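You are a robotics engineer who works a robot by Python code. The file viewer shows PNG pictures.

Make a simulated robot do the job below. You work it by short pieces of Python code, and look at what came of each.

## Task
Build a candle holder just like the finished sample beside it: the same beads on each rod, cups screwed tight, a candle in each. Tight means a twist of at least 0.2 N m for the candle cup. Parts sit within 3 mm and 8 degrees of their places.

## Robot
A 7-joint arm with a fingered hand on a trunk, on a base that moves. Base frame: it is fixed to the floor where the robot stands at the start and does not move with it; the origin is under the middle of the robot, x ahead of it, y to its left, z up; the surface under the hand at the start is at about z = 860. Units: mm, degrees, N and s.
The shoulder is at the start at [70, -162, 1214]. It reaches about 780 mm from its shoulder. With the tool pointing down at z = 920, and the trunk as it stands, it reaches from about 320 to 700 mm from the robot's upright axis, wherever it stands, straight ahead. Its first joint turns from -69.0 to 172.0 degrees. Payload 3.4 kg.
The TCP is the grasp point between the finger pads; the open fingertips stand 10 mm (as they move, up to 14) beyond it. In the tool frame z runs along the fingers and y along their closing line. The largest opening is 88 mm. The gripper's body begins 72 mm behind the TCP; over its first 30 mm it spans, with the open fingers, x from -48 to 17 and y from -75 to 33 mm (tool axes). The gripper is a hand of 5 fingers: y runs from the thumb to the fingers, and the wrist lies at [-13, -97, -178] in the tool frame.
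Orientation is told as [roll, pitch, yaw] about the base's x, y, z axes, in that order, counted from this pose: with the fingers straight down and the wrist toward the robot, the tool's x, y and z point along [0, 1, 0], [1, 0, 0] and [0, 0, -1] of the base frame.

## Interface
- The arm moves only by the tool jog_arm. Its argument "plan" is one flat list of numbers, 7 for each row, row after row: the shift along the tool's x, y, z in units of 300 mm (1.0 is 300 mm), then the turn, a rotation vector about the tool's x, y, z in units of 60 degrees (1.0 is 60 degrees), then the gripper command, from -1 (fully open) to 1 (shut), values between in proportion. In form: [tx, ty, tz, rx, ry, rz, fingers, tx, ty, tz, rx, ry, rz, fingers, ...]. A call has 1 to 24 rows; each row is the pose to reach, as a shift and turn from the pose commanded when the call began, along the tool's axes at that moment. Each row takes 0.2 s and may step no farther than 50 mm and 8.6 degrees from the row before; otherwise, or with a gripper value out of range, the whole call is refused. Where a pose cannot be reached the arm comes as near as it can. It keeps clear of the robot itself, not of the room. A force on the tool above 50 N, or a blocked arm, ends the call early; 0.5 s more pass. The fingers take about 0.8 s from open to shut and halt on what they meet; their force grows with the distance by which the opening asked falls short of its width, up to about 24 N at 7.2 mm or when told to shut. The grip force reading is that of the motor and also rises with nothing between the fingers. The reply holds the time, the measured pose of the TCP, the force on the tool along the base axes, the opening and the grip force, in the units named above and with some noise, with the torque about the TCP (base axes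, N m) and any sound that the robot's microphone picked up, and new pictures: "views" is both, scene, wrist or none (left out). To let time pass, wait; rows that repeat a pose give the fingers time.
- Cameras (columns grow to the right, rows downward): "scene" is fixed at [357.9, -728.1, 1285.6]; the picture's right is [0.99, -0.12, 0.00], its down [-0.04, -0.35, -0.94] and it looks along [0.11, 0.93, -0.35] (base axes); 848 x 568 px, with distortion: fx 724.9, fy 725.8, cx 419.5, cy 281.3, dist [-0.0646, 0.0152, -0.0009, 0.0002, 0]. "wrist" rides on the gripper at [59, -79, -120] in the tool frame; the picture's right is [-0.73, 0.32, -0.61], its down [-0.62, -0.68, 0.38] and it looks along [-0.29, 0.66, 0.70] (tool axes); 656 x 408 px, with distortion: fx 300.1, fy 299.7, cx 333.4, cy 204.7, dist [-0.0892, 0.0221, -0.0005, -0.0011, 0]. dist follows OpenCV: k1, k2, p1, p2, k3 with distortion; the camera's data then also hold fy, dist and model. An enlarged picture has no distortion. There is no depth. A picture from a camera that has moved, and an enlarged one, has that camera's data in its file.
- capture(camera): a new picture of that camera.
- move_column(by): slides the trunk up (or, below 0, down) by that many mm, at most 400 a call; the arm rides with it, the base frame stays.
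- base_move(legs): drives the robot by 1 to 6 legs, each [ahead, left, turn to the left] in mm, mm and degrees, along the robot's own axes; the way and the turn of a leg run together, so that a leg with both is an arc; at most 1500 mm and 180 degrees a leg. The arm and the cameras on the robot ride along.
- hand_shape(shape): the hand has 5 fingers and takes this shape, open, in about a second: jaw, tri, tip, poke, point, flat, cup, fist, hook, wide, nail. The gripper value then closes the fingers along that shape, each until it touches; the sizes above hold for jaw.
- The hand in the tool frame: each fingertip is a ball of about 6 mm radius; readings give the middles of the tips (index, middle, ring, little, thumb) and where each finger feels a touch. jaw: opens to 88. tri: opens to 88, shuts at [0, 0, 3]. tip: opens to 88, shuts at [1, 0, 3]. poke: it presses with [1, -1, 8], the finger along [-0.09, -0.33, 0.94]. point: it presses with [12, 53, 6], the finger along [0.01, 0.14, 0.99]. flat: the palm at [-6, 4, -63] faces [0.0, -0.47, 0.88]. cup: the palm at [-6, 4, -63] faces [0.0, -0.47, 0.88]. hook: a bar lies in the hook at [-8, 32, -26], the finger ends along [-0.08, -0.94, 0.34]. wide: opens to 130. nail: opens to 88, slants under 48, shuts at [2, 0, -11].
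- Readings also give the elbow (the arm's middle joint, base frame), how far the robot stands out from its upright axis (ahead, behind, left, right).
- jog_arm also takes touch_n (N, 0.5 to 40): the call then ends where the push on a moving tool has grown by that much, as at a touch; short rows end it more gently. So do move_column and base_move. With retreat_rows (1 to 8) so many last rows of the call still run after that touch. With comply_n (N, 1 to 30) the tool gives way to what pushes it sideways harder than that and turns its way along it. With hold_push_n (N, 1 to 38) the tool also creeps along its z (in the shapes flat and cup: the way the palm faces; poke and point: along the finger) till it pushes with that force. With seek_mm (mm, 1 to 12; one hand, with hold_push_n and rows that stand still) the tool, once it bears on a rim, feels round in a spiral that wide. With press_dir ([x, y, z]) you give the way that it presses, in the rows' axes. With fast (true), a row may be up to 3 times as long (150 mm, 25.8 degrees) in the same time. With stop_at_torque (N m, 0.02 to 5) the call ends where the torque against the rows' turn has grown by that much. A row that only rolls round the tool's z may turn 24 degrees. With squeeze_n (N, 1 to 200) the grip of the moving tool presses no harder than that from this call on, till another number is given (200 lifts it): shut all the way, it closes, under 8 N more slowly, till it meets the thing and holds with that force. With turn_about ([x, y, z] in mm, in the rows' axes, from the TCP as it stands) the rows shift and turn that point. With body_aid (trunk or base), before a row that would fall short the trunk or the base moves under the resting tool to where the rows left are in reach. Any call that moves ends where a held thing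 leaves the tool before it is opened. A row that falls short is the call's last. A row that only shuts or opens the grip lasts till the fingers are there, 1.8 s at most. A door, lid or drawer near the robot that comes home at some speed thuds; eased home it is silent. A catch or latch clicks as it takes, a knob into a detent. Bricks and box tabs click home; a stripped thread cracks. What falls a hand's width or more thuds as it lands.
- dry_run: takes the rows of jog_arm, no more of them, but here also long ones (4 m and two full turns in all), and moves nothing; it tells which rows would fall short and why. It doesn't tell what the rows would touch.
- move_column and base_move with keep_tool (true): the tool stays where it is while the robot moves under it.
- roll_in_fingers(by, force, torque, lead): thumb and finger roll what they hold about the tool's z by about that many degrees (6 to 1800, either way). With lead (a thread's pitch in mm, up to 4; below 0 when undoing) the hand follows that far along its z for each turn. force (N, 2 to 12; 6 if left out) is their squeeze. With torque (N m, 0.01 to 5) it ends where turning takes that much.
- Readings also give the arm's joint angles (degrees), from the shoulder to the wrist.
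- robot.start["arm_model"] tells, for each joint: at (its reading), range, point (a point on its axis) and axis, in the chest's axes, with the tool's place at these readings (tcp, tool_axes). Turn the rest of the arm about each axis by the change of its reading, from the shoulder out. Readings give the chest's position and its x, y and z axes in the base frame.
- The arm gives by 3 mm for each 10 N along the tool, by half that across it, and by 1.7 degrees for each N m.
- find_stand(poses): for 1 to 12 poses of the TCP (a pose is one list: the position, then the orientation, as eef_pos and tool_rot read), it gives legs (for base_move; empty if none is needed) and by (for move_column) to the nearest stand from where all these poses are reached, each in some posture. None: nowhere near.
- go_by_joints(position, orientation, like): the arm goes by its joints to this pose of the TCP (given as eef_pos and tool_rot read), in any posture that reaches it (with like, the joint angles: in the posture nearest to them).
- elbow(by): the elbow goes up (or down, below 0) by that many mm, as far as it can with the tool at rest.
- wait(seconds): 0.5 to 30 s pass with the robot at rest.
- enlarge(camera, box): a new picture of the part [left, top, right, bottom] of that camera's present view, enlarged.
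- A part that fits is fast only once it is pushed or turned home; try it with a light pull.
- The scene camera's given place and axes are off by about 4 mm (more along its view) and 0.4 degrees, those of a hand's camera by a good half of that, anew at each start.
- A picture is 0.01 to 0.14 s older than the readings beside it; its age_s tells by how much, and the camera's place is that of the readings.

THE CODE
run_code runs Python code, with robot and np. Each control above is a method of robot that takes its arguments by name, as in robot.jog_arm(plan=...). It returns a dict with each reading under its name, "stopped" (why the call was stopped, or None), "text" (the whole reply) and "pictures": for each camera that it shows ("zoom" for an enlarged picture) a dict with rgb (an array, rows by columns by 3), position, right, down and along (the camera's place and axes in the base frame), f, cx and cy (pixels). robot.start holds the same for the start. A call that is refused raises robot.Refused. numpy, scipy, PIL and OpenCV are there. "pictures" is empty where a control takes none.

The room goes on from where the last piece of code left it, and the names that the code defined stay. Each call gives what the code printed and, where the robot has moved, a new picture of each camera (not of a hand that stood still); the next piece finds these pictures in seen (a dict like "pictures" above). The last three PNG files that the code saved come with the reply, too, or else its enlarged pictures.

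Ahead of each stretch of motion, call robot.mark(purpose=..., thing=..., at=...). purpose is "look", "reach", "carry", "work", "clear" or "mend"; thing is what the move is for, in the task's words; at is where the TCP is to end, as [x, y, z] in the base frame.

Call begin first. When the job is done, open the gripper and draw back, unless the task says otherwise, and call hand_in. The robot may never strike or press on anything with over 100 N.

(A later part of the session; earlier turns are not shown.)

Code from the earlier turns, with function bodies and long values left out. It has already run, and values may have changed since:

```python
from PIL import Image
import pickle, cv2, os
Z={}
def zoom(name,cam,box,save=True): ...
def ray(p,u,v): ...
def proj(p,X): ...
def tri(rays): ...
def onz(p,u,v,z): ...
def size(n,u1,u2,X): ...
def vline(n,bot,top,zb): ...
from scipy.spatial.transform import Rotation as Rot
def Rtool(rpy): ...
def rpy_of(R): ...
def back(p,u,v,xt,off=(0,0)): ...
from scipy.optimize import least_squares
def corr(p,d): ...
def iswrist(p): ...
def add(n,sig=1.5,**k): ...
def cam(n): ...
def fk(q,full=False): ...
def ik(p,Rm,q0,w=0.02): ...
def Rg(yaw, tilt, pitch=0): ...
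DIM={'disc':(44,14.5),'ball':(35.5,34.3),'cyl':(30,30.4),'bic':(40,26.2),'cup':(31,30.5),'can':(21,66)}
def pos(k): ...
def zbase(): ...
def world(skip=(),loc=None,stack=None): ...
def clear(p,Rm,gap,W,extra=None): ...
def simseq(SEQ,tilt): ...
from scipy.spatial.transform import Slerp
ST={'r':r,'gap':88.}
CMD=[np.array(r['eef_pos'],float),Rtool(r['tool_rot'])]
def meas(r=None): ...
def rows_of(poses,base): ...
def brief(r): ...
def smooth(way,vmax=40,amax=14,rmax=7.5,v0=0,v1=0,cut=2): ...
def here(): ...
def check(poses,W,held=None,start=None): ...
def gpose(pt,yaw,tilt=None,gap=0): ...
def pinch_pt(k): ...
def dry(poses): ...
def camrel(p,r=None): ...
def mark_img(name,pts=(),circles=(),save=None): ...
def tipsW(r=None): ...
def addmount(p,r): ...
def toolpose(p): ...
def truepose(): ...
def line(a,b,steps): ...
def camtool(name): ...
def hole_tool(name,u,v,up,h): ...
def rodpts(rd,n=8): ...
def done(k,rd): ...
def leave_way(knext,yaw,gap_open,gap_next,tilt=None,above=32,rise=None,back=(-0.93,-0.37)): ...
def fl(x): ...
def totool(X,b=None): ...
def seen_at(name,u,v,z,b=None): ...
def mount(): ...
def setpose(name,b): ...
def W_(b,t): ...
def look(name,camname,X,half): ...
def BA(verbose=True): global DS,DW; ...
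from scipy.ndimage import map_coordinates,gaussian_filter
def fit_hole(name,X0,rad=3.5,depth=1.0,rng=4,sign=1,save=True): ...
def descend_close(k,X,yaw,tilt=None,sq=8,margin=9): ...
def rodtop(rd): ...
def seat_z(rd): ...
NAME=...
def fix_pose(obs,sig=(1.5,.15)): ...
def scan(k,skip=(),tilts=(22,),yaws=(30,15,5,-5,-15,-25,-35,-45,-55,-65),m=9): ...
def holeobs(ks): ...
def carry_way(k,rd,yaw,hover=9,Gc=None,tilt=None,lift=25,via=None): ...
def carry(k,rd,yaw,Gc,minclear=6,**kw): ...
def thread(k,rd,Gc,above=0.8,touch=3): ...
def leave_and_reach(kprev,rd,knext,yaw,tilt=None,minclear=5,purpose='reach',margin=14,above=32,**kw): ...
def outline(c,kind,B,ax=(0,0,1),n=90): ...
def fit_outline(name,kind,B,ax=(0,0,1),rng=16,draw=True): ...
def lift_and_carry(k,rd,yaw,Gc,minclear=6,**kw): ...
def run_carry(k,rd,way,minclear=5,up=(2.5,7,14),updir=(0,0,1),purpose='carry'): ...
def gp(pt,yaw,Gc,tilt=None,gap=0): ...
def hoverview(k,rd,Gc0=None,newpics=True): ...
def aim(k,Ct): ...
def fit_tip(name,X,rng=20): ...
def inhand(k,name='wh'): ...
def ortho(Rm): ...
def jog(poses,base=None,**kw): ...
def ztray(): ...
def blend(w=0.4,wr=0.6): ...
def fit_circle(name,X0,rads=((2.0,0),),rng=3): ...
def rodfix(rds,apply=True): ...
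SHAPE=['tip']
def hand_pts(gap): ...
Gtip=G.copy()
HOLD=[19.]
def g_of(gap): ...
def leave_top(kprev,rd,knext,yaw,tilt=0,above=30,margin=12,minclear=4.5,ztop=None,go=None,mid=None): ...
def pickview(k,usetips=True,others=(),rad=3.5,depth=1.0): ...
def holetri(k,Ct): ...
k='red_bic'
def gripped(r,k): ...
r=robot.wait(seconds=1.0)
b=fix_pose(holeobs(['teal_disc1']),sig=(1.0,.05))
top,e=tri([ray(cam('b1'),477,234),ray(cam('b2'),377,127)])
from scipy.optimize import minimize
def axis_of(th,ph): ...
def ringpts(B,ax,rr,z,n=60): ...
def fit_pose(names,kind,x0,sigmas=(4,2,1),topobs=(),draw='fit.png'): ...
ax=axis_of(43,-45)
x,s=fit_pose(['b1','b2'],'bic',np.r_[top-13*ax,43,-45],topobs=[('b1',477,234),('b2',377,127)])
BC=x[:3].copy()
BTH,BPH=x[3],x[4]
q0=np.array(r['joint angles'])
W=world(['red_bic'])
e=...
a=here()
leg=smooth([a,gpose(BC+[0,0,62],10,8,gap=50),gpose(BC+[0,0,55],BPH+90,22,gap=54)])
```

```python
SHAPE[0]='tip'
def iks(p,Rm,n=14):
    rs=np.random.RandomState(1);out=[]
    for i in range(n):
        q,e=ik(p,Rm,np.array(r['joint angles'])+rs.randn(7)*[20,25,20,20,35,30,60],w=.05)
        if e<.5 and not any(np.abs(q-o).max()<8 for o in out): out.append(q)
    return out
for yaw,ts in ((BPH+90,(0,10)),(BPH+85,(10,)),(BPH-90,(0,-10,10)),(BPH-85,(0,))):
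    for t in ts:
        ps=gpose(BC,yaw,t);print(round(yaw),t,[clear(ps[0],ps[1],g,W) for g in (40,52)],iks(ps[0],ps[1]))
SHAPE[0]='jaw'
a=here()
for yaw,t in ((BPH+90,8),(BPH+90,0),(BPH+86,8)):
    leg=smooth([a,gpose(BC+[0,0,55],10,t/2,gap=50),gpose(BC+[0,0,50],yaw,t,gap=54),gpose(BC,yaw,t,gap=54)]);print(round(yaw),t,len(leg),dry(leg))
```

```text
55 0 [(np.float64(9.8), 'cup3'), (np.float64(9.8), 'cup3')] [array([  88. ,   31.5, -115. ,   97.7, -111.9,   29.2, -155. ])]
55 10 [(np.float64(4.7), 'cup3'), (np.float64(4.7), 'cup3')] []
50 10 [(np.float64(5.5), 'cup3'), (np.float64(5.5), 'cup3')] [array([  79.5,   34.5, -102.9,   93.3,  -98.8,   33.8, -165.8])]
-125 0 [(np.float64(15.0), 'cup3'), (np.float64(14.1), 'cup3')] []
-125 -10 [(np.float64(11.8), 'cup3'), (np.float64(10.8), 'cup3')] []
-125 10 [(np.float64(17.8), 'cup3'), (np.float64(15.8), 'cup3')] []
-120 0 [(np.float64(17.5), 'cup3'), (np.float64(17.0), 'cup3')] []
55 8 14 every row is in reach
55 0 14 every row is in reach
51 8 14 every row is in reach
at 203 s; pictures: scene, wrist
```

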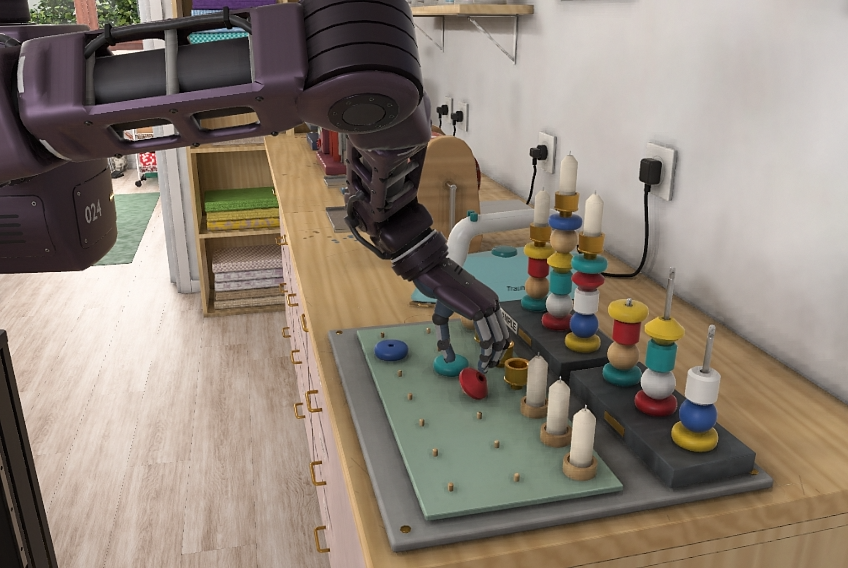

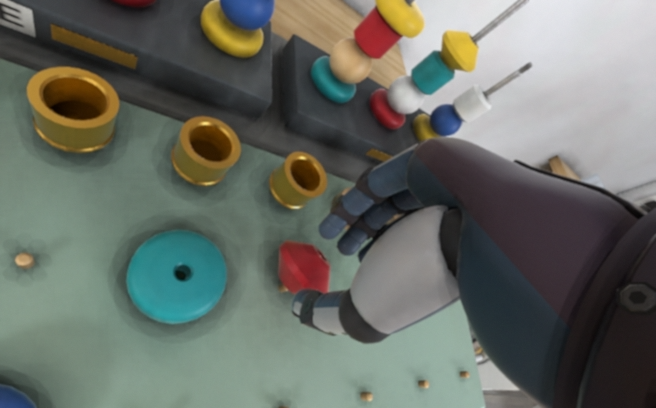

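```python
YAW=BPH+90;TT=8;G=Gtip
EXW=[('red_bic',BC[0],BC[1],20,800,913)]
SHAPE[0]='tip';W=world(['red_bic','rodC'])
for y in (-15,0,10,20,30):
    ps=gpose(rodtop('C')+[0,0,-15],y,TT-BTH);print(y,clear(ps[0],ps[1],50,W),ik(ps[0],ps[1],q0))
SHAPE[0]='jaw';a=here()
leg=smooth([a,gpose(BC+[0,0,66],0,2,gap=50),gpose(BC+[0,0,66],YAW,TT,gap=60)],amax=12);c=check(leg,world(['red_bic'])+EXW);print(c,dry(leg));assert c[0]>4
robot.mark(purpose='mend',thing=NAME[k],at=fl(BC))
r=jog(leg)
r=robot.hand_shape(shape='tip');ST['r']=r;ST['gap']=88;SHAPE[0]='tip'
leg=smooth([here(),gpose(BC+[0,0,26],YAW,TT,gap=54)],amax=8);c=check(leg,world(['red_bic'])+EXW);print(c,dry(leg));assert c[0]>3
r=jog(leg);blend()
look('b1','scene',BC+[0,0,12],71);look('b2','wrist',BC,80)
Image.fromarray(np.hstack([Z['b2']['rgb'][:412,:],Z['b1']['rgb'][80:492,124:724]])).save('two.png')
```

```text
-15 (np.float64(1.4), 'rodB') (array([  87.2,   -7.9, -121.4,   11.5, -110.5,   69.1, -146.2]), np.float64(4.557355523280316))
0 (np.float64(9.1), 'rodB') (array([  95.3,    7.1, -121.8,   46.2, -117.1,   64.6, -138.1]), np.float64(0.00020100649834896156))
10 (np.float64(8.1), 'rodB') (array([  97.2,   13.2, -120.9,   57. , -121.5,   59.2, -139.8]), np.float64(0.00012928355273716935))
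20 (np.float64(5.4), 'rodB') (array([  97.9,   18.6, -119.6,   64.2, -125. ,   53. , -144.3]), np.float64(0.00010357985346949258))
30 (np.float64(2.8), 'rodB') (array([  98.5,   23.1, -119.1,   68.8, -126.1,   45.6, -151. ]), np.float64(0.00013211748042657172))
(np.float64(5.0), 'red_bic', 0) every row is in reach
t 206.5 pos [507.2, -9.8, 965.3] rot [8.0, -0.2, 54.6] F [-0.9, 0.2, -0.4] T [0.0, 0.01, 0.03] gap 58.0 grip 0.2  
  | joints allow a turn about the tool's z of: [0.0, 0.0]
  tips [5.3, 36.4, 3.2] [0.5, -35.6, 1.8] q [97.9, 33.1, -116.7, 97.7, -82.7, 29.3, -172.2]
  meas-cmd [ 0.3 -0.6 -0.3] [ 0.2 -0.1 -0.1]
(np.float64(10.7), 'red_bic', 4) every row is in reach
t 208.9 pos [505.9, -10.4, 926.0] rot [8.0, -0.2, 54.6] F [0.1, 0.6, 0.3] T [-0.01, 0.02, -0.05] gap 54.9 grip 0.0  
  | joints allow a turn about the tool's z of: [0.0, 0.0]
  tips [-0.5, 31.4, 2.7] [0.7, -34.1, 2.8] q [93.0, 31.9, -118.0, 95.1, -86.4, 25.7, -171.9]
  meas-cmd [-1.  -1.2  0.4] [ 0.2 -0.1 -0.1]
  readings-cmd [-0.6 -0.7  0.4]
at 209 s; pictures: scene, wrist, two.png
```

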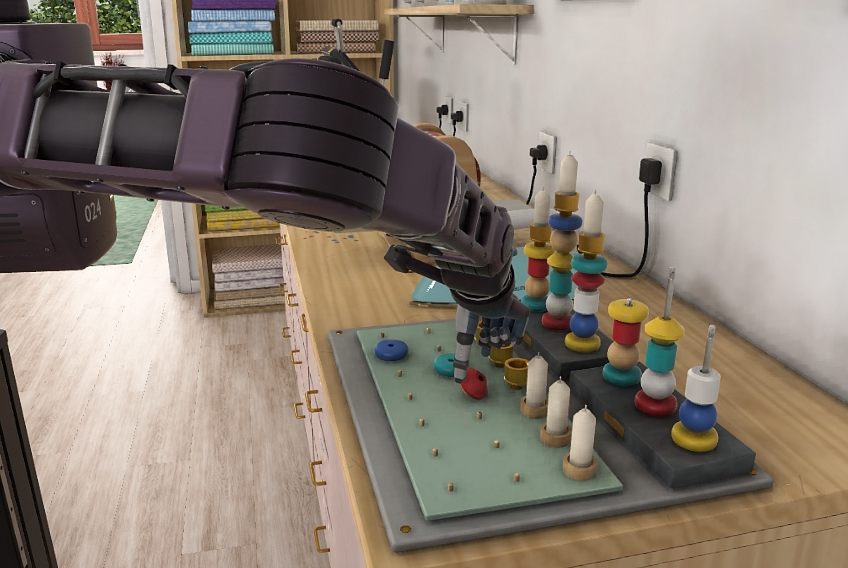

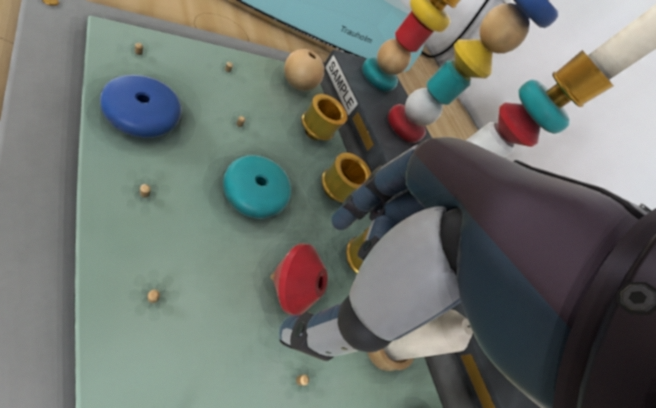

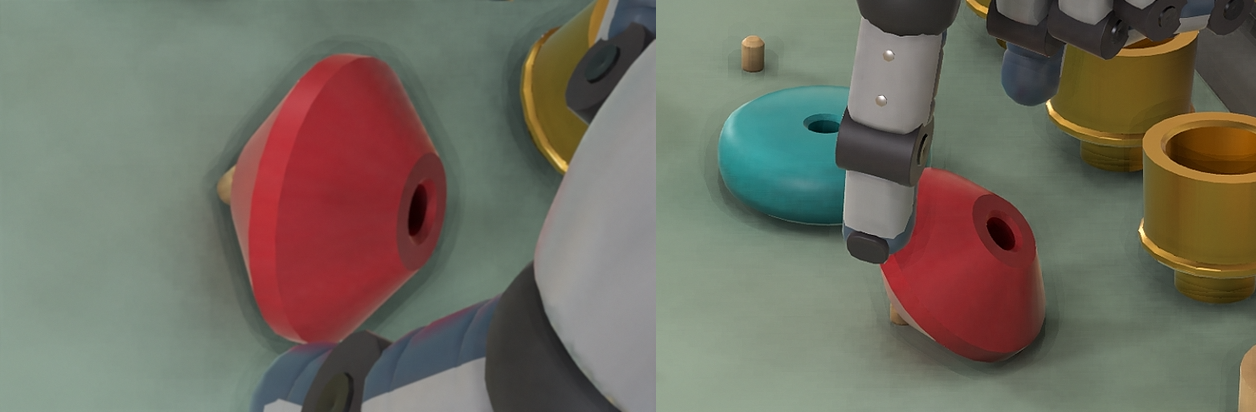

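```python
ob=holeobs(['teal_disc1','blue_disc','wood2'])
T=[];im2=np.ascontiguousarray(Z['b1']['rgb']).copy()
for t in (np.array([0,32.2,3]),np.array([0,-33.4,2.8])):
    uv,s,pts=fit_tip('b1',W_(CMD,t),rng=16);print('tip',uv,uv-proj(cam('b1'),W_(CMD,t)),round(s,2));T.append((t,uv))
    for u,v in pts: cv2.circle(im2,(int(round(u)),int(round(v))),0,(0,255,0),-1)
Image.fromarray(im2).save('tips.png')
ax=axis_of(BTH,BPH);bsh,sc=fit_outline('b2','bic',BC-13*ax,ax);print('outline shift',bsh,sc,Z['b2']['f'])
ob.append(('b2',*(proj(cam('b2'),BC)+bsh),BC,2))
def res(e):
    b=(CMD[0]+e,CMD[1])
    return np.concatenate([(proj(camtool(n),totool(Xk,b))-[u,v])/(s if n=='b2' else 5) for n,u,v,Xk,s in ob]+[(proj(cam('b1'),W_(b,t))-uv)/[4,3] for t,uv in T[:1]]+[e/1.3])
s=least_squares(res,np.zeros(3));print(s.x,s.fun);CMD[0]=CMD[0]+s.x;setpose('b2',CMD)
x,sc=fit_pose(['b1','b2'],'bic',np.r_[BC,BTH,BPH],sigmas=(2,1),topobs=[('b1',1004-656+124,231+80),('b2',421,211)]);print(x,sc)
```

```text
teal_disc1 [1.  0.8 0. ] 0.98
blue_disc [1.  0.3 0. ] 0.99
wood2 [0.6 0.  0. ] 0.87
tip [498.1 153.6] [ 1. -1.] 0.62
tip [341.  306.6] [-10.  16.] 0.34
outline shift [ 6. -8.] 0.6253089367613237 1192.7
[-1.1 -1.   0.4] [-0.2  0.1  0.3 -0.4  0.1 -0.3 -0.7  0.5 -1.3  0.6 -0.8 -0.8  0.3]
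[506.8  -9.6 896.7  44.5 -34.9] -0.9664849389155848
at 209 s; pictures: tips.png, fit.png
```

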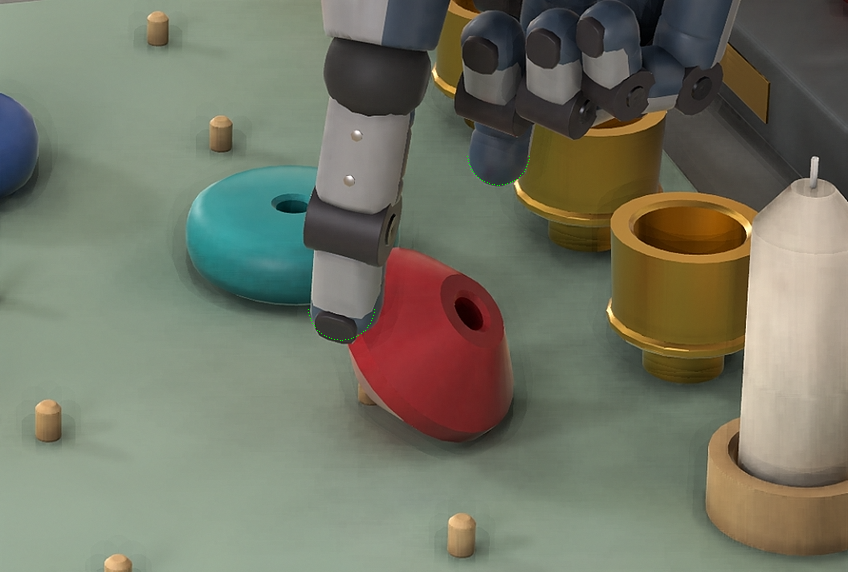

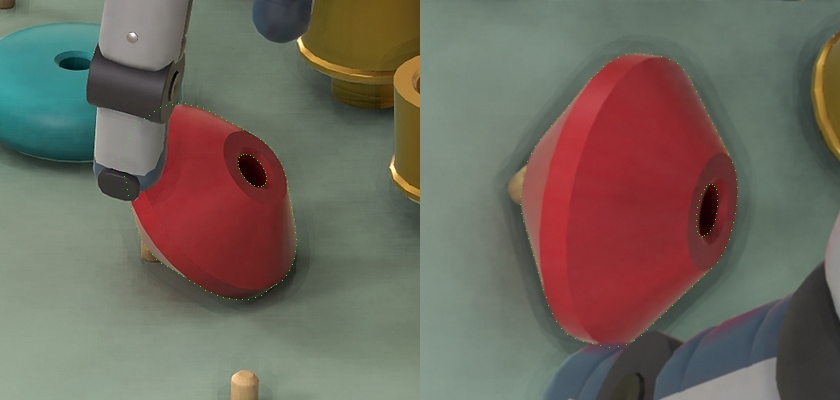

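```python
BC=x[:3].copy();BTH,BPH=x[3],x[4];HOLD[0]=0.
G=np.array([0,-0.5,3.0]);Gtip=G.copy()
tg=gpose(BC+[0,0,-.3],YAW,TT,gap=47)
leg=smooth([here(),tg],amax=7);c=check(leg,world([k]));print(c,dry(leg));assert c[0]>3
r=jog(leg)
def bandview():
    look('b1','scene',BC+[0,0,5],71);look('b2','wrist',BC,80)
    ax=axis_of(BTH,BPH);bsh,sc=fit_outline('b2','bic',BC-13*ax,ax);print('wrist outline shift',bsh,round(sc,2),'px/mm',Z['b2']['f']/150)
    bs2,sc=fit_outline('b1','bic',BC-13*ax,ax);print('scene outline shift',bs2,round(sc,2))
    out=[]
    for n in('b2','b1'):
        im=Z[n]['draw']
        for t in tipsW2():
            u,v=proj(cam(n),t);cv2.drawMarker(im,(int(round(u)),int(round(v))),(255,0,255),cv2.MARKER_CROSS,9,1)
        out.append(im)
    Image.fromarray(np.hstack([out[0][:412,60:600],out[1][80:492,174:674]])).save('two.png');return bsh
def tipsW2(): return [W_(CMD,[0,ST['r']['fingertips'][i][1],3]) for i in (0,4)]
bsh=bandview()
```

```text
(np.float64(5.3), 'cup3', 3) every row is in reach
t 210.3 pos [508.5, -9.8, 902.4] rot [8.0, -0.2, 54.6] F [-0.5, -1.0, -0.5] T [0.0, 0.03, 0.03] gap 46.8 grip 0.2  
  | out of reach, approached as far as the arm can: row 4 (row 4: joint 7 at its end (1 is at the shoulder); short by 3.0 mm and 0.0 degrees)
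  | joints allow a turn about the tool's z of: [0.0, 0.0]
  tips [-0.2, 28.7, 2.3] [-0.1, -30.1, 2.5] q [86.8, 32.3, -113.1, 92.5, -90.0, 27.7, -173.3]
  meas-cmd [ 1.  -0.4  3.1] [ 0.2 -0.1 -0.1]
wrist outline shift [-16.  -1.] 0.4 px/mm 8.034666666666666
scene outline shift [0. 0.] 0.36
at 210 s; pictures: scene, wrist, two.png
```

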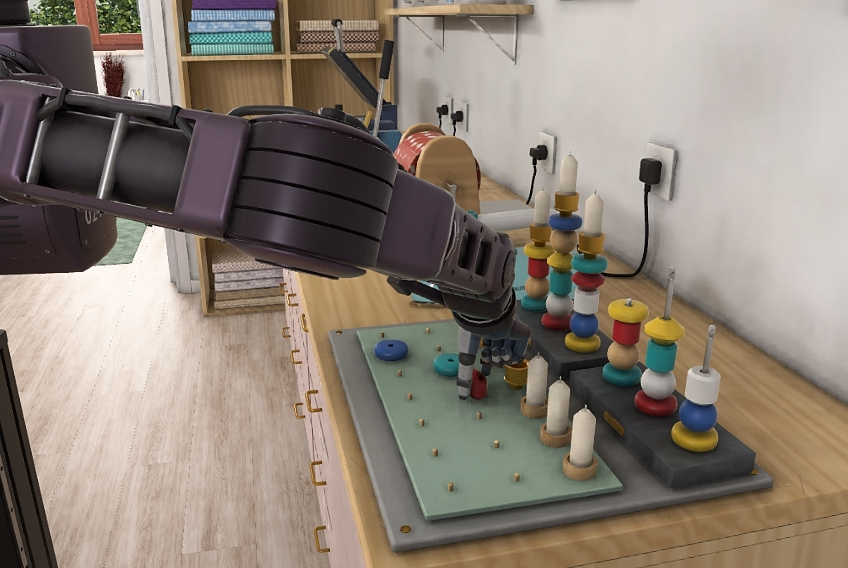

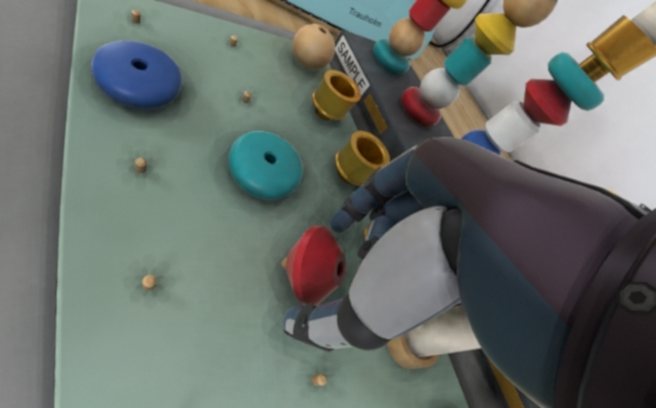

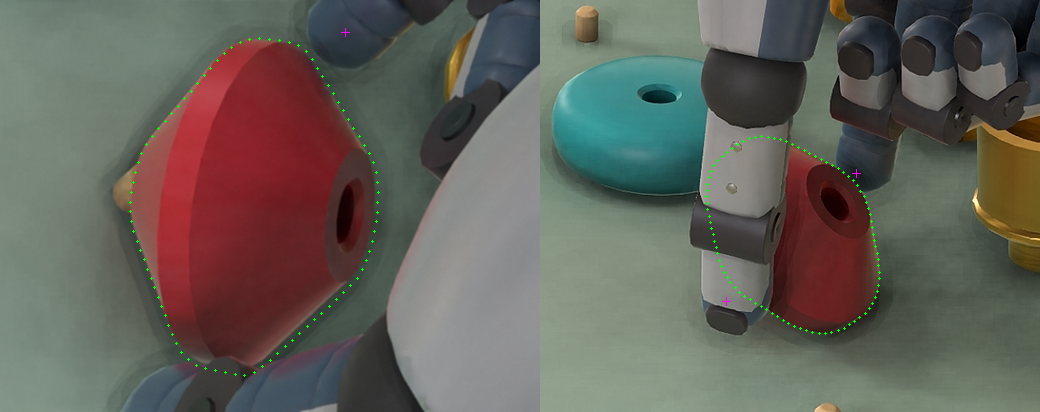

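```python
YAW=53.5;TT=5.5;tg=gpose(BC+[0,0,-.3],YAW,TT,gap=47)
print(dry([tg]));r=jog([tg])
bsh=bandview()
```

```text
every row is in reach
t 210.9 pos [508.7, -9.9, 902.1] rot [5.1, 0.0, 53.3] F [0.4, -0.8, -0.6] T [0.02, -0.01, -0.03] gap 46.8 grip 0.2  
  | joints allow a turn about the tool's z of: [0.0, 0.0]
  tips [-0.2, 28.7, 2.3] [-0.1, -30.1, 2.5] q [88.5, 31.7, -115.4, 94.8, -99.6, 27.0, -163.1]
  meas-cmd [ 1.3 -0.5  2.7] [-0.2 -0.3 -0.2]
wrist outline shift [-16.  -7.] 0.36 px/mm 8.034666666666666
scene outline shift [0. 0.] 0.37
at 211 s; pictures: scene, wrist, two.png
```

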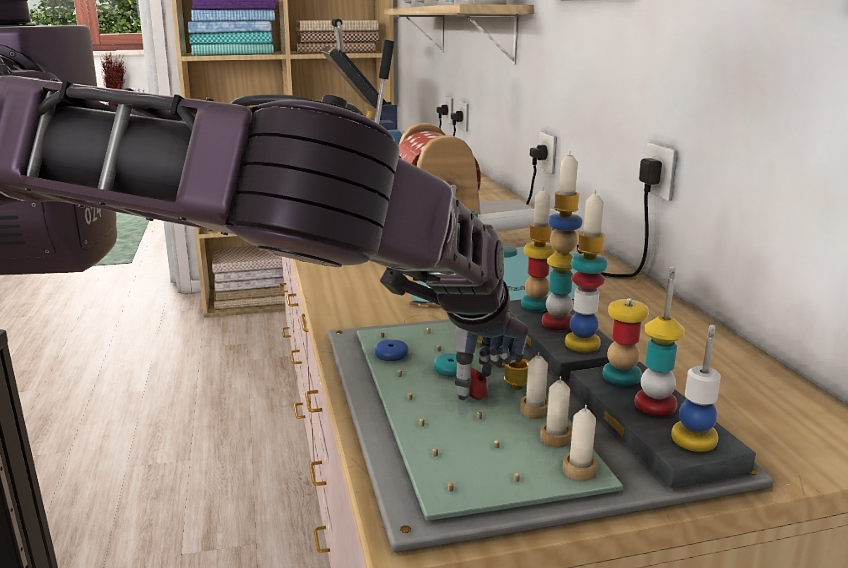

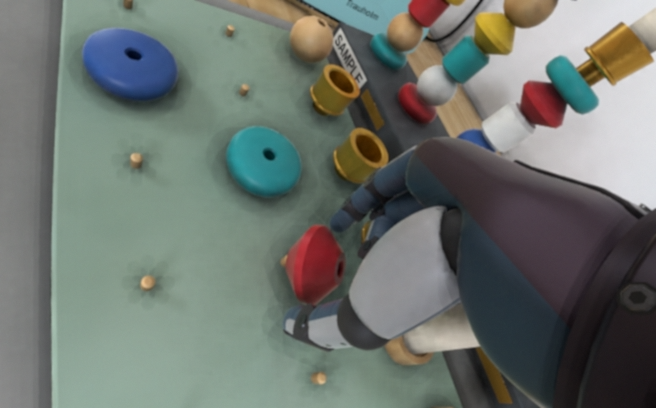

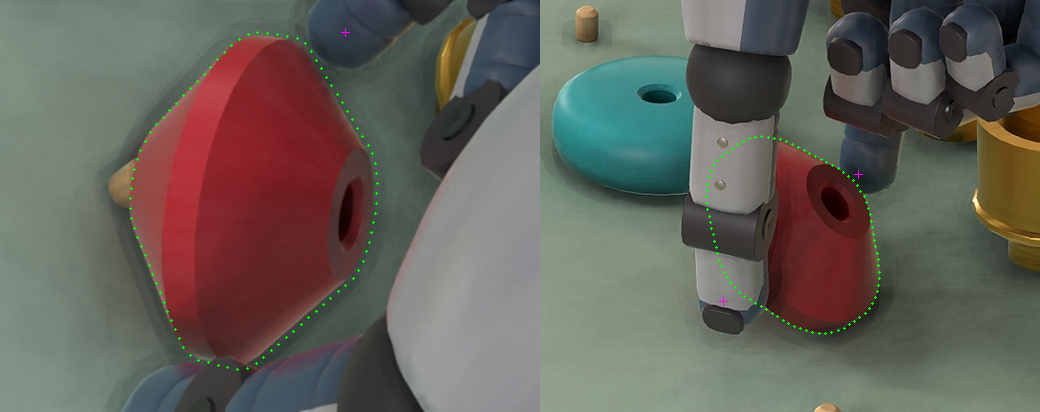

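```python
CMD[0]=CMD[0]+[1.2,-.4,2.7];blend(0,.7)
def bicfix(others=('teal_disc1','blue_disc')):
    look('b1','scene',BC+[0,0,5],71);look('b2','wrist',BC,80);ob=[o[:4]+(5,) for o in holeobs(others)]
    ax=axis_of(BTH,BPH);bsh,sc=fit_outline('b2','bic',BC-13*ax,ax,rng=24);print('outline shift',bsh,round(sc,2))
    ob.append(('b2',*(proj(cam('b2'),BC)+bsh),BC,2))
    def res(e):
        b=(CMD[0]+e,CMD[1]);return np.concatenate([(proj(camtool(n),totool(Xk,b))-[u,v])/s for n,u,v,Xk,s in ob]+[e/1.3])
    s=least_squares(res,np.zeros(3));print('fix',s.x,s.fun[:-3]);CMD[0]=CMD[0]+s.x
    print('pinch point - bead centre',W_(CMD,G)-BC,'along axis',round((W_(CMD,G)-BC)@ax,2))
bicfix()
tg=gpose(BC+[0,0,-.3],YAW,TT,gap=47);print(dry([tg]));r=jog([tg]);bicfix();bsh=bandview()
```

```text
readings-cmd [ 0.1 -0.5 -0.5]
teal_disc1 [0.5 1.4 0. ] 0.98
blue_disc [0.3 1.  0. ] 0.99
outline shift [  1. -10.] 0.61
fix [-0.3 -1.2 -0.1] [-0.1  0.2  0.1 -0.3 -0.   0.2]
pinch point - bead centre [ 0.9 -1.6  2.3] along axis 2.78
every row is in reach
t 211.5 pos [508.0, -9.4, 899.0] rot [5.1, 0.1, 53.4] F [0.1, -0.3, 0.5] T [-0.01, -0.01, 0.01] gap 46.8 grip 0.0  
  | joints allow a turn about the tool's z of: [0.0, 0.0]
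  tips [-0.2, 28.7, 2.3] [-0.1, -30.1, 2.5] q [88.1, 31.4, -115.4, 94.8, -100.5, 26.9, -162.4]
  meas-cmd [ 0.6 -0.  -0.4] [-0.3 -0.3 -0.1]
teal_disc1 [0.4 0.7 0. ] 0.98
blue_disc [-0.1  1.1  0. ] 0.99
outline shift [ 2. -3.] 0.62
fix [ 0.  -0.2 -0.6] [-0.2  0.   0.   0.2  0.1 -0. ]
pinch point - bead centre [ 0.  -0.2 -0.9] along axis -0.57
wrist outline shift [0. 1.] 0.58 px/mm 8.042
scene outline shift [0. 0.] 0.38
at 212 s; pictures: scene, wrist, two.png
```

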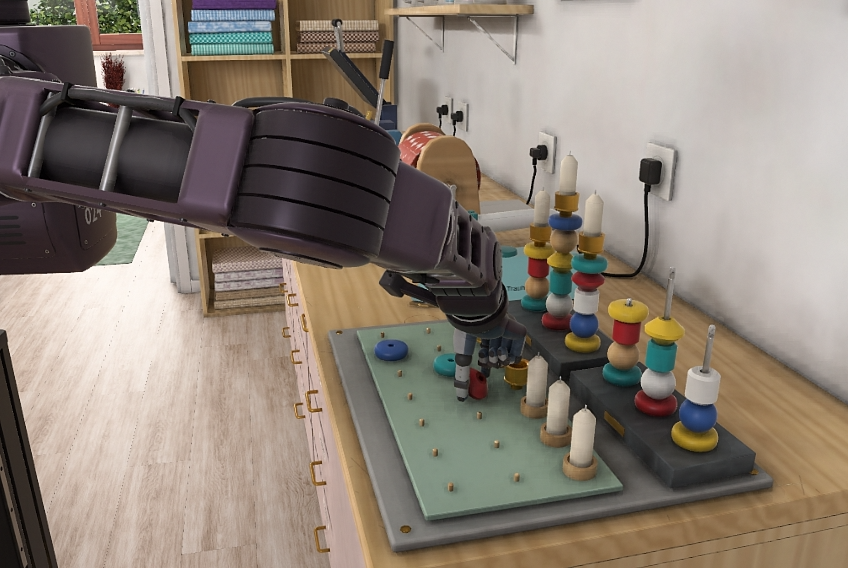

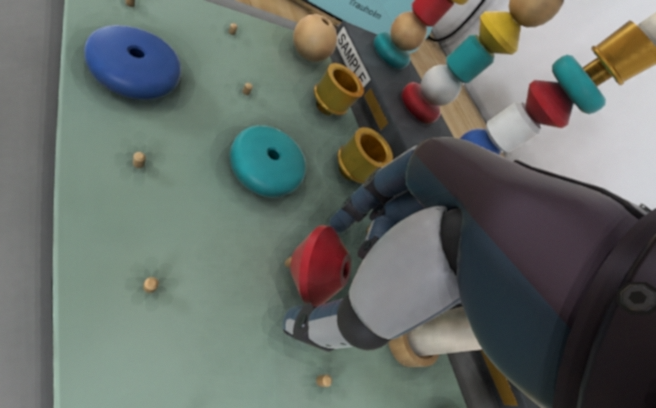

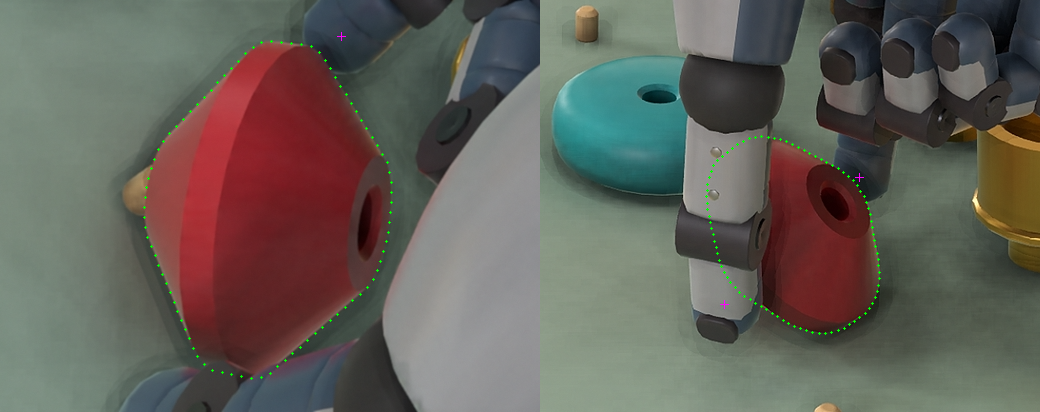

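```python
a=here();r=jog([(a[0],a[1],0)],squeeze_n=5)
look('b1','scene',BC+[0,0,5],71);look('b2','wrist',BC,80)
x,sc=fit_pose(['b1','b2'],'bic',np.r_[BC,BTH,BPH],sigmas=(3,2,1));print(x,sc,totool(x[:3]))
```

```text
t 212.9 pos [508.1, -9.5, 899.0] rot [5.1, 0.1, 53.4] F [0.5, -0.1, 0.5] T [0.02, 0.0, 0.04] gap 35.0 grip 2.9  
  | mean force: [0.04, 0.15, 0.0]
  | touch: [[1.1, 18.7, 1.9], -, -, -, [1.4, -21.4, 2.1]]
  | joints allow a turn about the tool's z of: [0.0, 0.0]
  tips [0.1, 22.3, 2.8] [-0.6, -24.8, 3.1] q [88.1, 31.5, -115.4, 94.8, -100.4, 26.9, -162.4]
  meas-cmd [0.7 0.1 0.3] [-0.3 -0.3 -0.1]
[506.2  -9.2 897.6  44.  -33.4] -0.7535615641411689 [ 1.1 -0.4  1.2]
at 213 s; pictures: scene, wrist, fit.png
```

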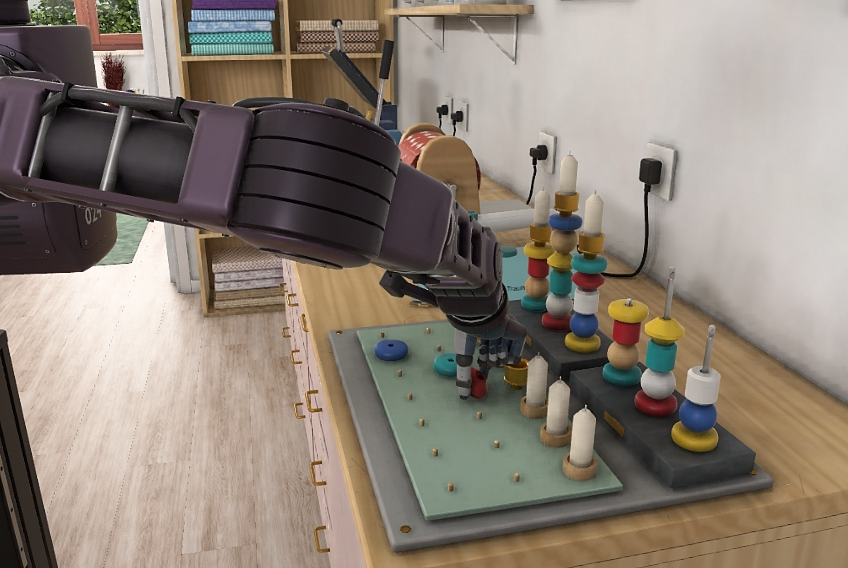

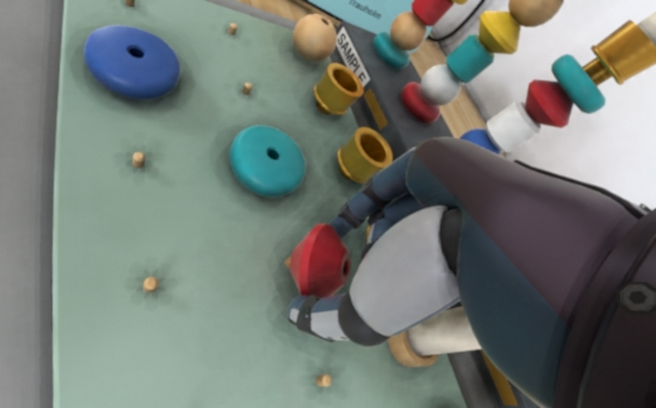

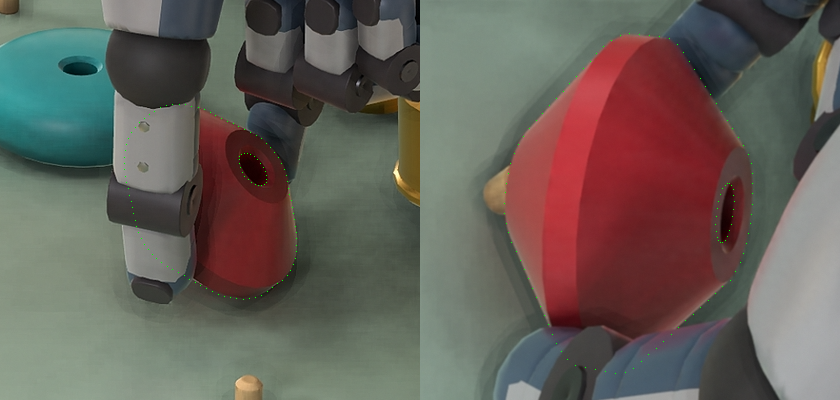

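```python
a=here();dv=np.array([.12,-.08,1]);r=jog([(a[0]+dv*d,a[1],0) for d in (2,5,9,14)])
c0=W_(CMD,[1.1,-.4,1.2]);look('b1','scene',c0,71);look('b2','wrist',c0,80)
x,sc=fit_pose(['b1','b2'],'bic',np.r_[c0,44,-34],sigmas=(3,2,1));print(x,sc,totool(x[:3]),np.round(CMD[1].T@axis_of(*x[3:]),3))
```

```text
t 214.2 pos [509.6, -8.3, 912.2] rot [5.2, -0.2, 53.3] F [-0.2, -0.2, 0.7] T [-0.01, 0.01, 0.01] gap 35.8 grip 3.4  
  | touch: [[0.9, 19.5, 1.2], -, -, -, [1.3, -19.5, 2.1]]
  | joints allow a turn about the tool's z of: [0.0, 0.0]
  tips [0.1, 22.3, 2.8] [-0.2, -24.5, 1.9] q [89.6, 32.0, -114.7, 95.4, -97.9, 28.0, -163.8]
  meas-cmd [ 0.5  2.4 -0.5] [-0.  -0.4 -0.2]
[508.1 -10.2 912.4  44.8 -31. ] -0.6619782243063541 [ 1.  -0.2  0.4] [-0.6  0.1 -0.8]
at 214 s; pictures: scene, wrist, fit.png
```

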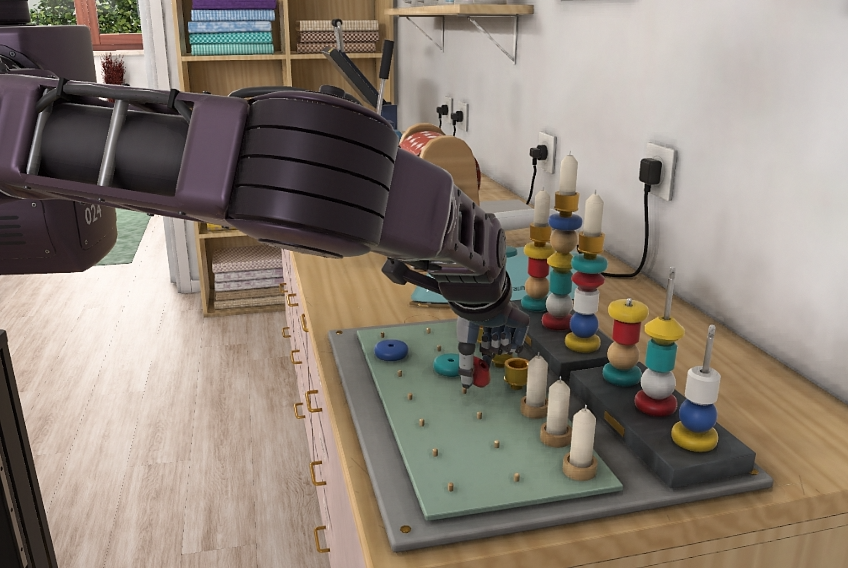

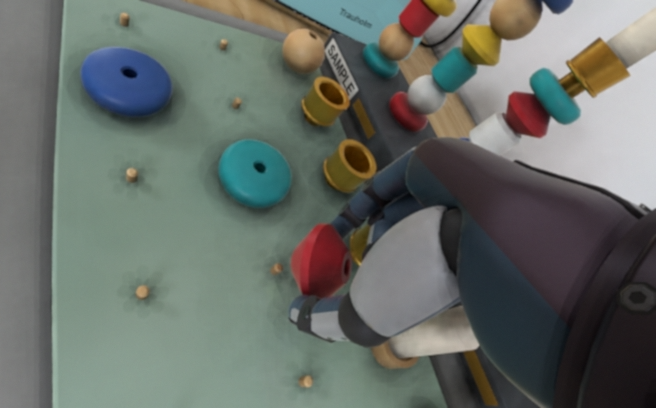

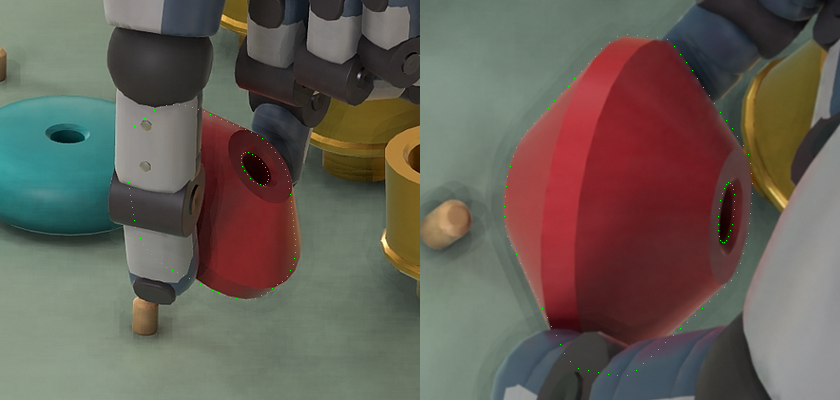

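```python
AXT=CMD[1].T@axis_of(44.4,-33);Gc=np.array([1.0,-0.3,0.9]);print(np.round(AXT*100))
def upright(yaw,AXT):
    t=np.degrees(np.arctan2(AXT[0],-AXT[2]));Rm=Rg(yaw,t);u=Rm@AXT;w=np.cross(u,[0,0,1]);return ortho(Rot.from_rotvec(w/np.linalg.norm(w)*np.arccos(u[2])).as_matrix()@Rm)
W=world(['red_bic','rodC']);q0=np.array(r['joint angles'])
for y in (-8,0,8,16,30,45,55,65):
    Rm=upright(y,AXT);p=rodtop('C')+[0,0,-9]-Rm@Gc
    print(y,rpy_of(Rm),[clear(p,Rm,g,W) for g in (40,52)],ik(p,Rm,q0))
```

```text
[-63.   4. -78.]
-8 [-38.8  -2.4  -8. ] [(np.float64(5.5), 'rodB'), (np.float64(5.5), 'rodB')] (array([  93.2,    1.5, -123. ,   36.4, -117.1,   69.6, -135.9]), np.float64(0.0003166139254856761))
0 [-38.8  -2.4   0. ] [(np.float64(11.2), 'rodB'), (np.float64(11.2), 'rodB')] (array([  96.4,    7.4, -124. ,   49.5, -120.1,   65.5, -133.9]), np.float64(0.00018490627744768498))
8 [-38.8  -2.4   8. ] [(np.float64(10.4), 'rodB'), (np.float64(10.4), 'rodB')] (array([  98. ,   12.4, -123.1,   58.2, -124.5,   61.2, -134.8]), np.float64(0.0001345044017645857))
16 [-38.8  -2.4  16. ] [(np.float64(8.6), 'rodB'), (np.float64(8.6), 'rodB')] (array([  98.5,   17. , -121.5,   64.6, -128.6,   56.5, -137.5]), np.float64(0.0001041379503453125))
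30 [-38.8  -2.4  30. ] [(np.float64(5.0), 'rodB'), (np.float64(5.0), 'rodB')] (array([  98.7,   24.1, -119.4,   71.7, -132.7,   46.4, -145.6]), np.float64(8.813149742971421e-05))
45 [-38.8  -2.4  45. ] [(np.float64(4.6), 'rodB'), (np.float64(4.6), 'rodB')] (array([ 101. ,   28.6, -123.2,   74.2, -129.2,   30.8, -157.1]), np.float64(0.00021735327198983071))
55 [-38.8  -2.4  55. ] [(np.float64(10.8), 'rodB'), (np.float64(10.6), 'rodB')] (array([ 107.1,   26.5, -137.4,   73.2, -121.4,   13.9, -161.4]), np.float64(0.0007381733247680296))
65 [-38.8  -2.4  65. ] [(np.float64(17.5), 'rodB'), (np.float64(16.7), 'rodB')] (array([ 109.6,   24.7, -147. ,   70.3, -164. ,   -3. , -119.2]), np.float64(2.56723445172714))
at 214 s; pictures: none, as the robot has not moved
```

```python
Rp=upright(5,AXT);a=here();c0=W_(CMD,Gc);e=rodtop('C')+[0,0,13+9];sl=Slerp([0,1],Rot.from_matrix([a[1],Rp]))
def at(pt,t): Rm=sl(t).as_matrix();return (np.array(pt,float)-Rm@Gc,Rm,0)
way=[a,at(c0+[0,0,62],.12),at(c0+[45,-50,115],.55),at(e+[-60,-8,14],1),at(e+[0,0,12],1),at(e,1)]
leg=smooth(way,amax=9,vmax=32,rmax=6);c=check(leg,world([k]),held=k);d=dry(leg);print(len(leg),c,d);assert c[0]>6 and 'every row' in d
robot.mark(purpose='carry',thing=NAME[k],at=fl(np.r_[rodtop('C')[:2],seat_z('C')+13]))
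r=jog(leg);assert not r['stopped'];blend()
c0=W_(CMD,Gc);look('b1','scene',c0-[0,0,6],71);look('b2','wrist',c0-[0,0,6],90)
x,sc=fit_pose(['b1','b2'],'bic',np.r_[c0,1,0],sigmas=(4,2,1));print(x,sc,x[:3]-rodtop('C'),np.round(axis_of(*x[3:])*100))
mark_img('b2',rodpts('C'))
```

```text
17 (np.float64(8.1), 'rodC', 16) every row is in reach
t 218.2 pos [700.6, -155.9, 1044.7] rot [-38.7, -2.6, 4.9] F [-0.3, -0.1, -0.2] T [0.0, 0.02, -0.01] gap 36.0 grip 3.3  
  | touch: [[1.1, 19.4, 1.9], -, -, -, [1.7, -20.5, 1.6]]
  | joints allow a turn about the tool's z of: [50.0, -20.0]
  tips [0.1, 22.3, 2.8] [-1.1, -25.0, 1.9] q [100.5, 11.9, -120.6, 57.7, -122.4, 66.0, -136.5]
  meas-cmd [-0.4  1.1 -0.6] [ 0.2 -0.1 -0.1]
  readings-cmd [-0.3  0.4 -0.3]
[ 700.5 -156.6 1043.9    0.8  116.5] -1.1254997396617357 [-0.2  0.2 22. ] [ -1.   1. 100.]
at 218 s; pictures: scene, wrist, fit.png, b2.png
```

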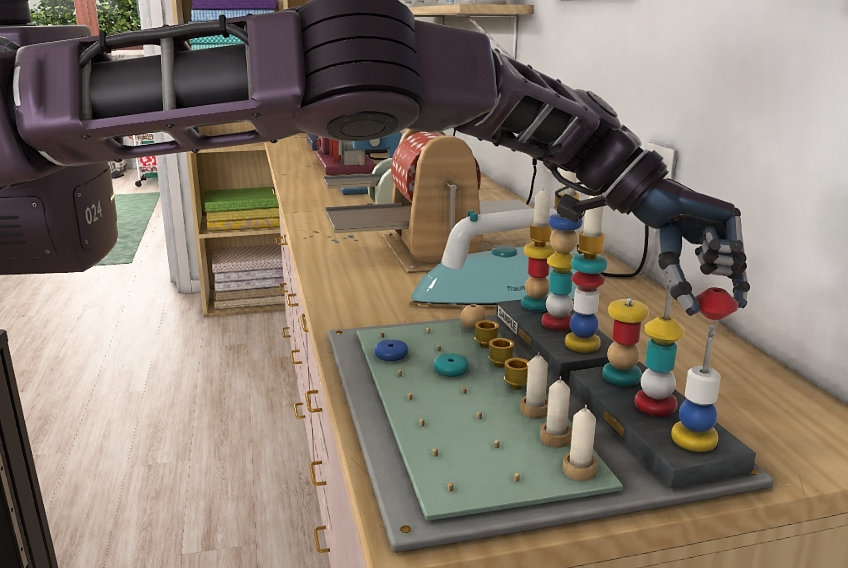

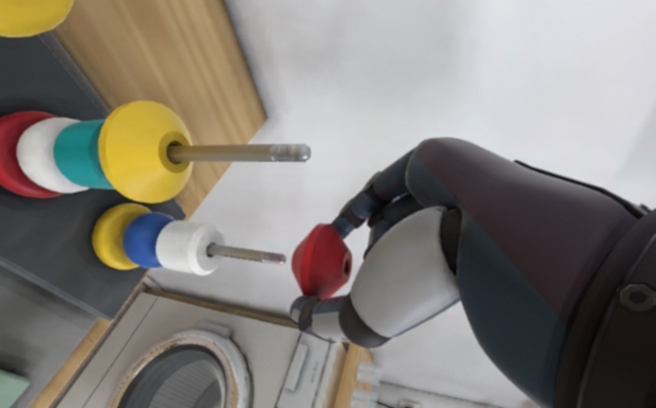

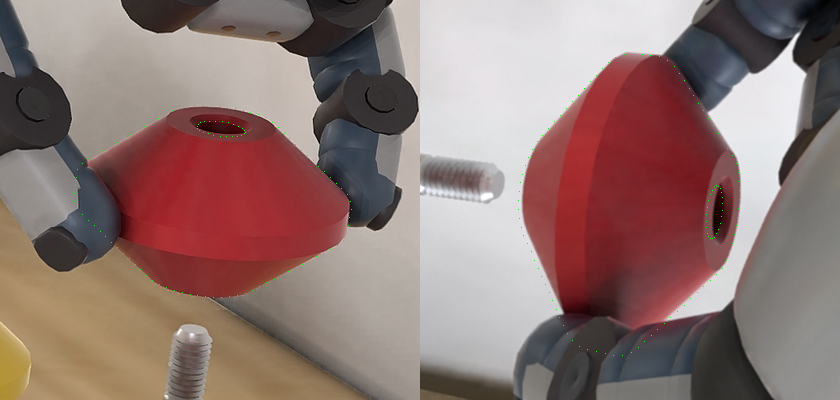

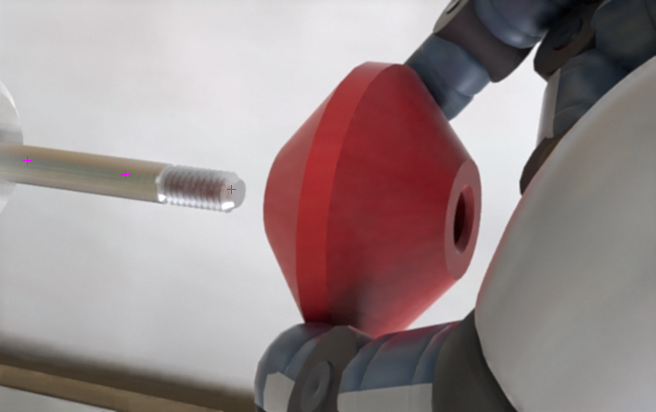

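```python
a=here();p0=a[0]+[0.3,0,0];print(clear(p0-[0,0,34],a[1],50,world([k,'rodC'])))
r=jog([(p0-[0,0,d],a[1],0) for d in (4,8,12,17,23,29,34)],touch_n=2.5)
look('b1','scene',CMD[0]+[0,20,15],100);Image.fromarray(Z['b1']['rgb']).save('b1.png')
```

```text
(np.float64(8.5), 'rodB')
t 220.7 pos [701.0, -156.2, 1011.9] rot [-38.7, -2.6, 4.9] F [1.3, -1.8, -0.2] T [0.01, -0.01, -0.05] gap 34.1 grip 2.9  
  | touch: [[0.6, 20.0, 3.7], -, -, -, [1.5, -20.3, 1.8]]
  | joints allow a turn about the tool's z of: [40.0, -20.0]
  tips [0.4, 22.7, 4.2] [-0.5, -24.5, 3.0] q [96.9, 11.1, -121.7, 56.0, -124.6, 64.0, -133.9]
  meas-cmd [-0.2  0.6  0.7] [ 0.1 -0.1  0. ]
at 221 s; pictures: scene, wrist, b1.png
```

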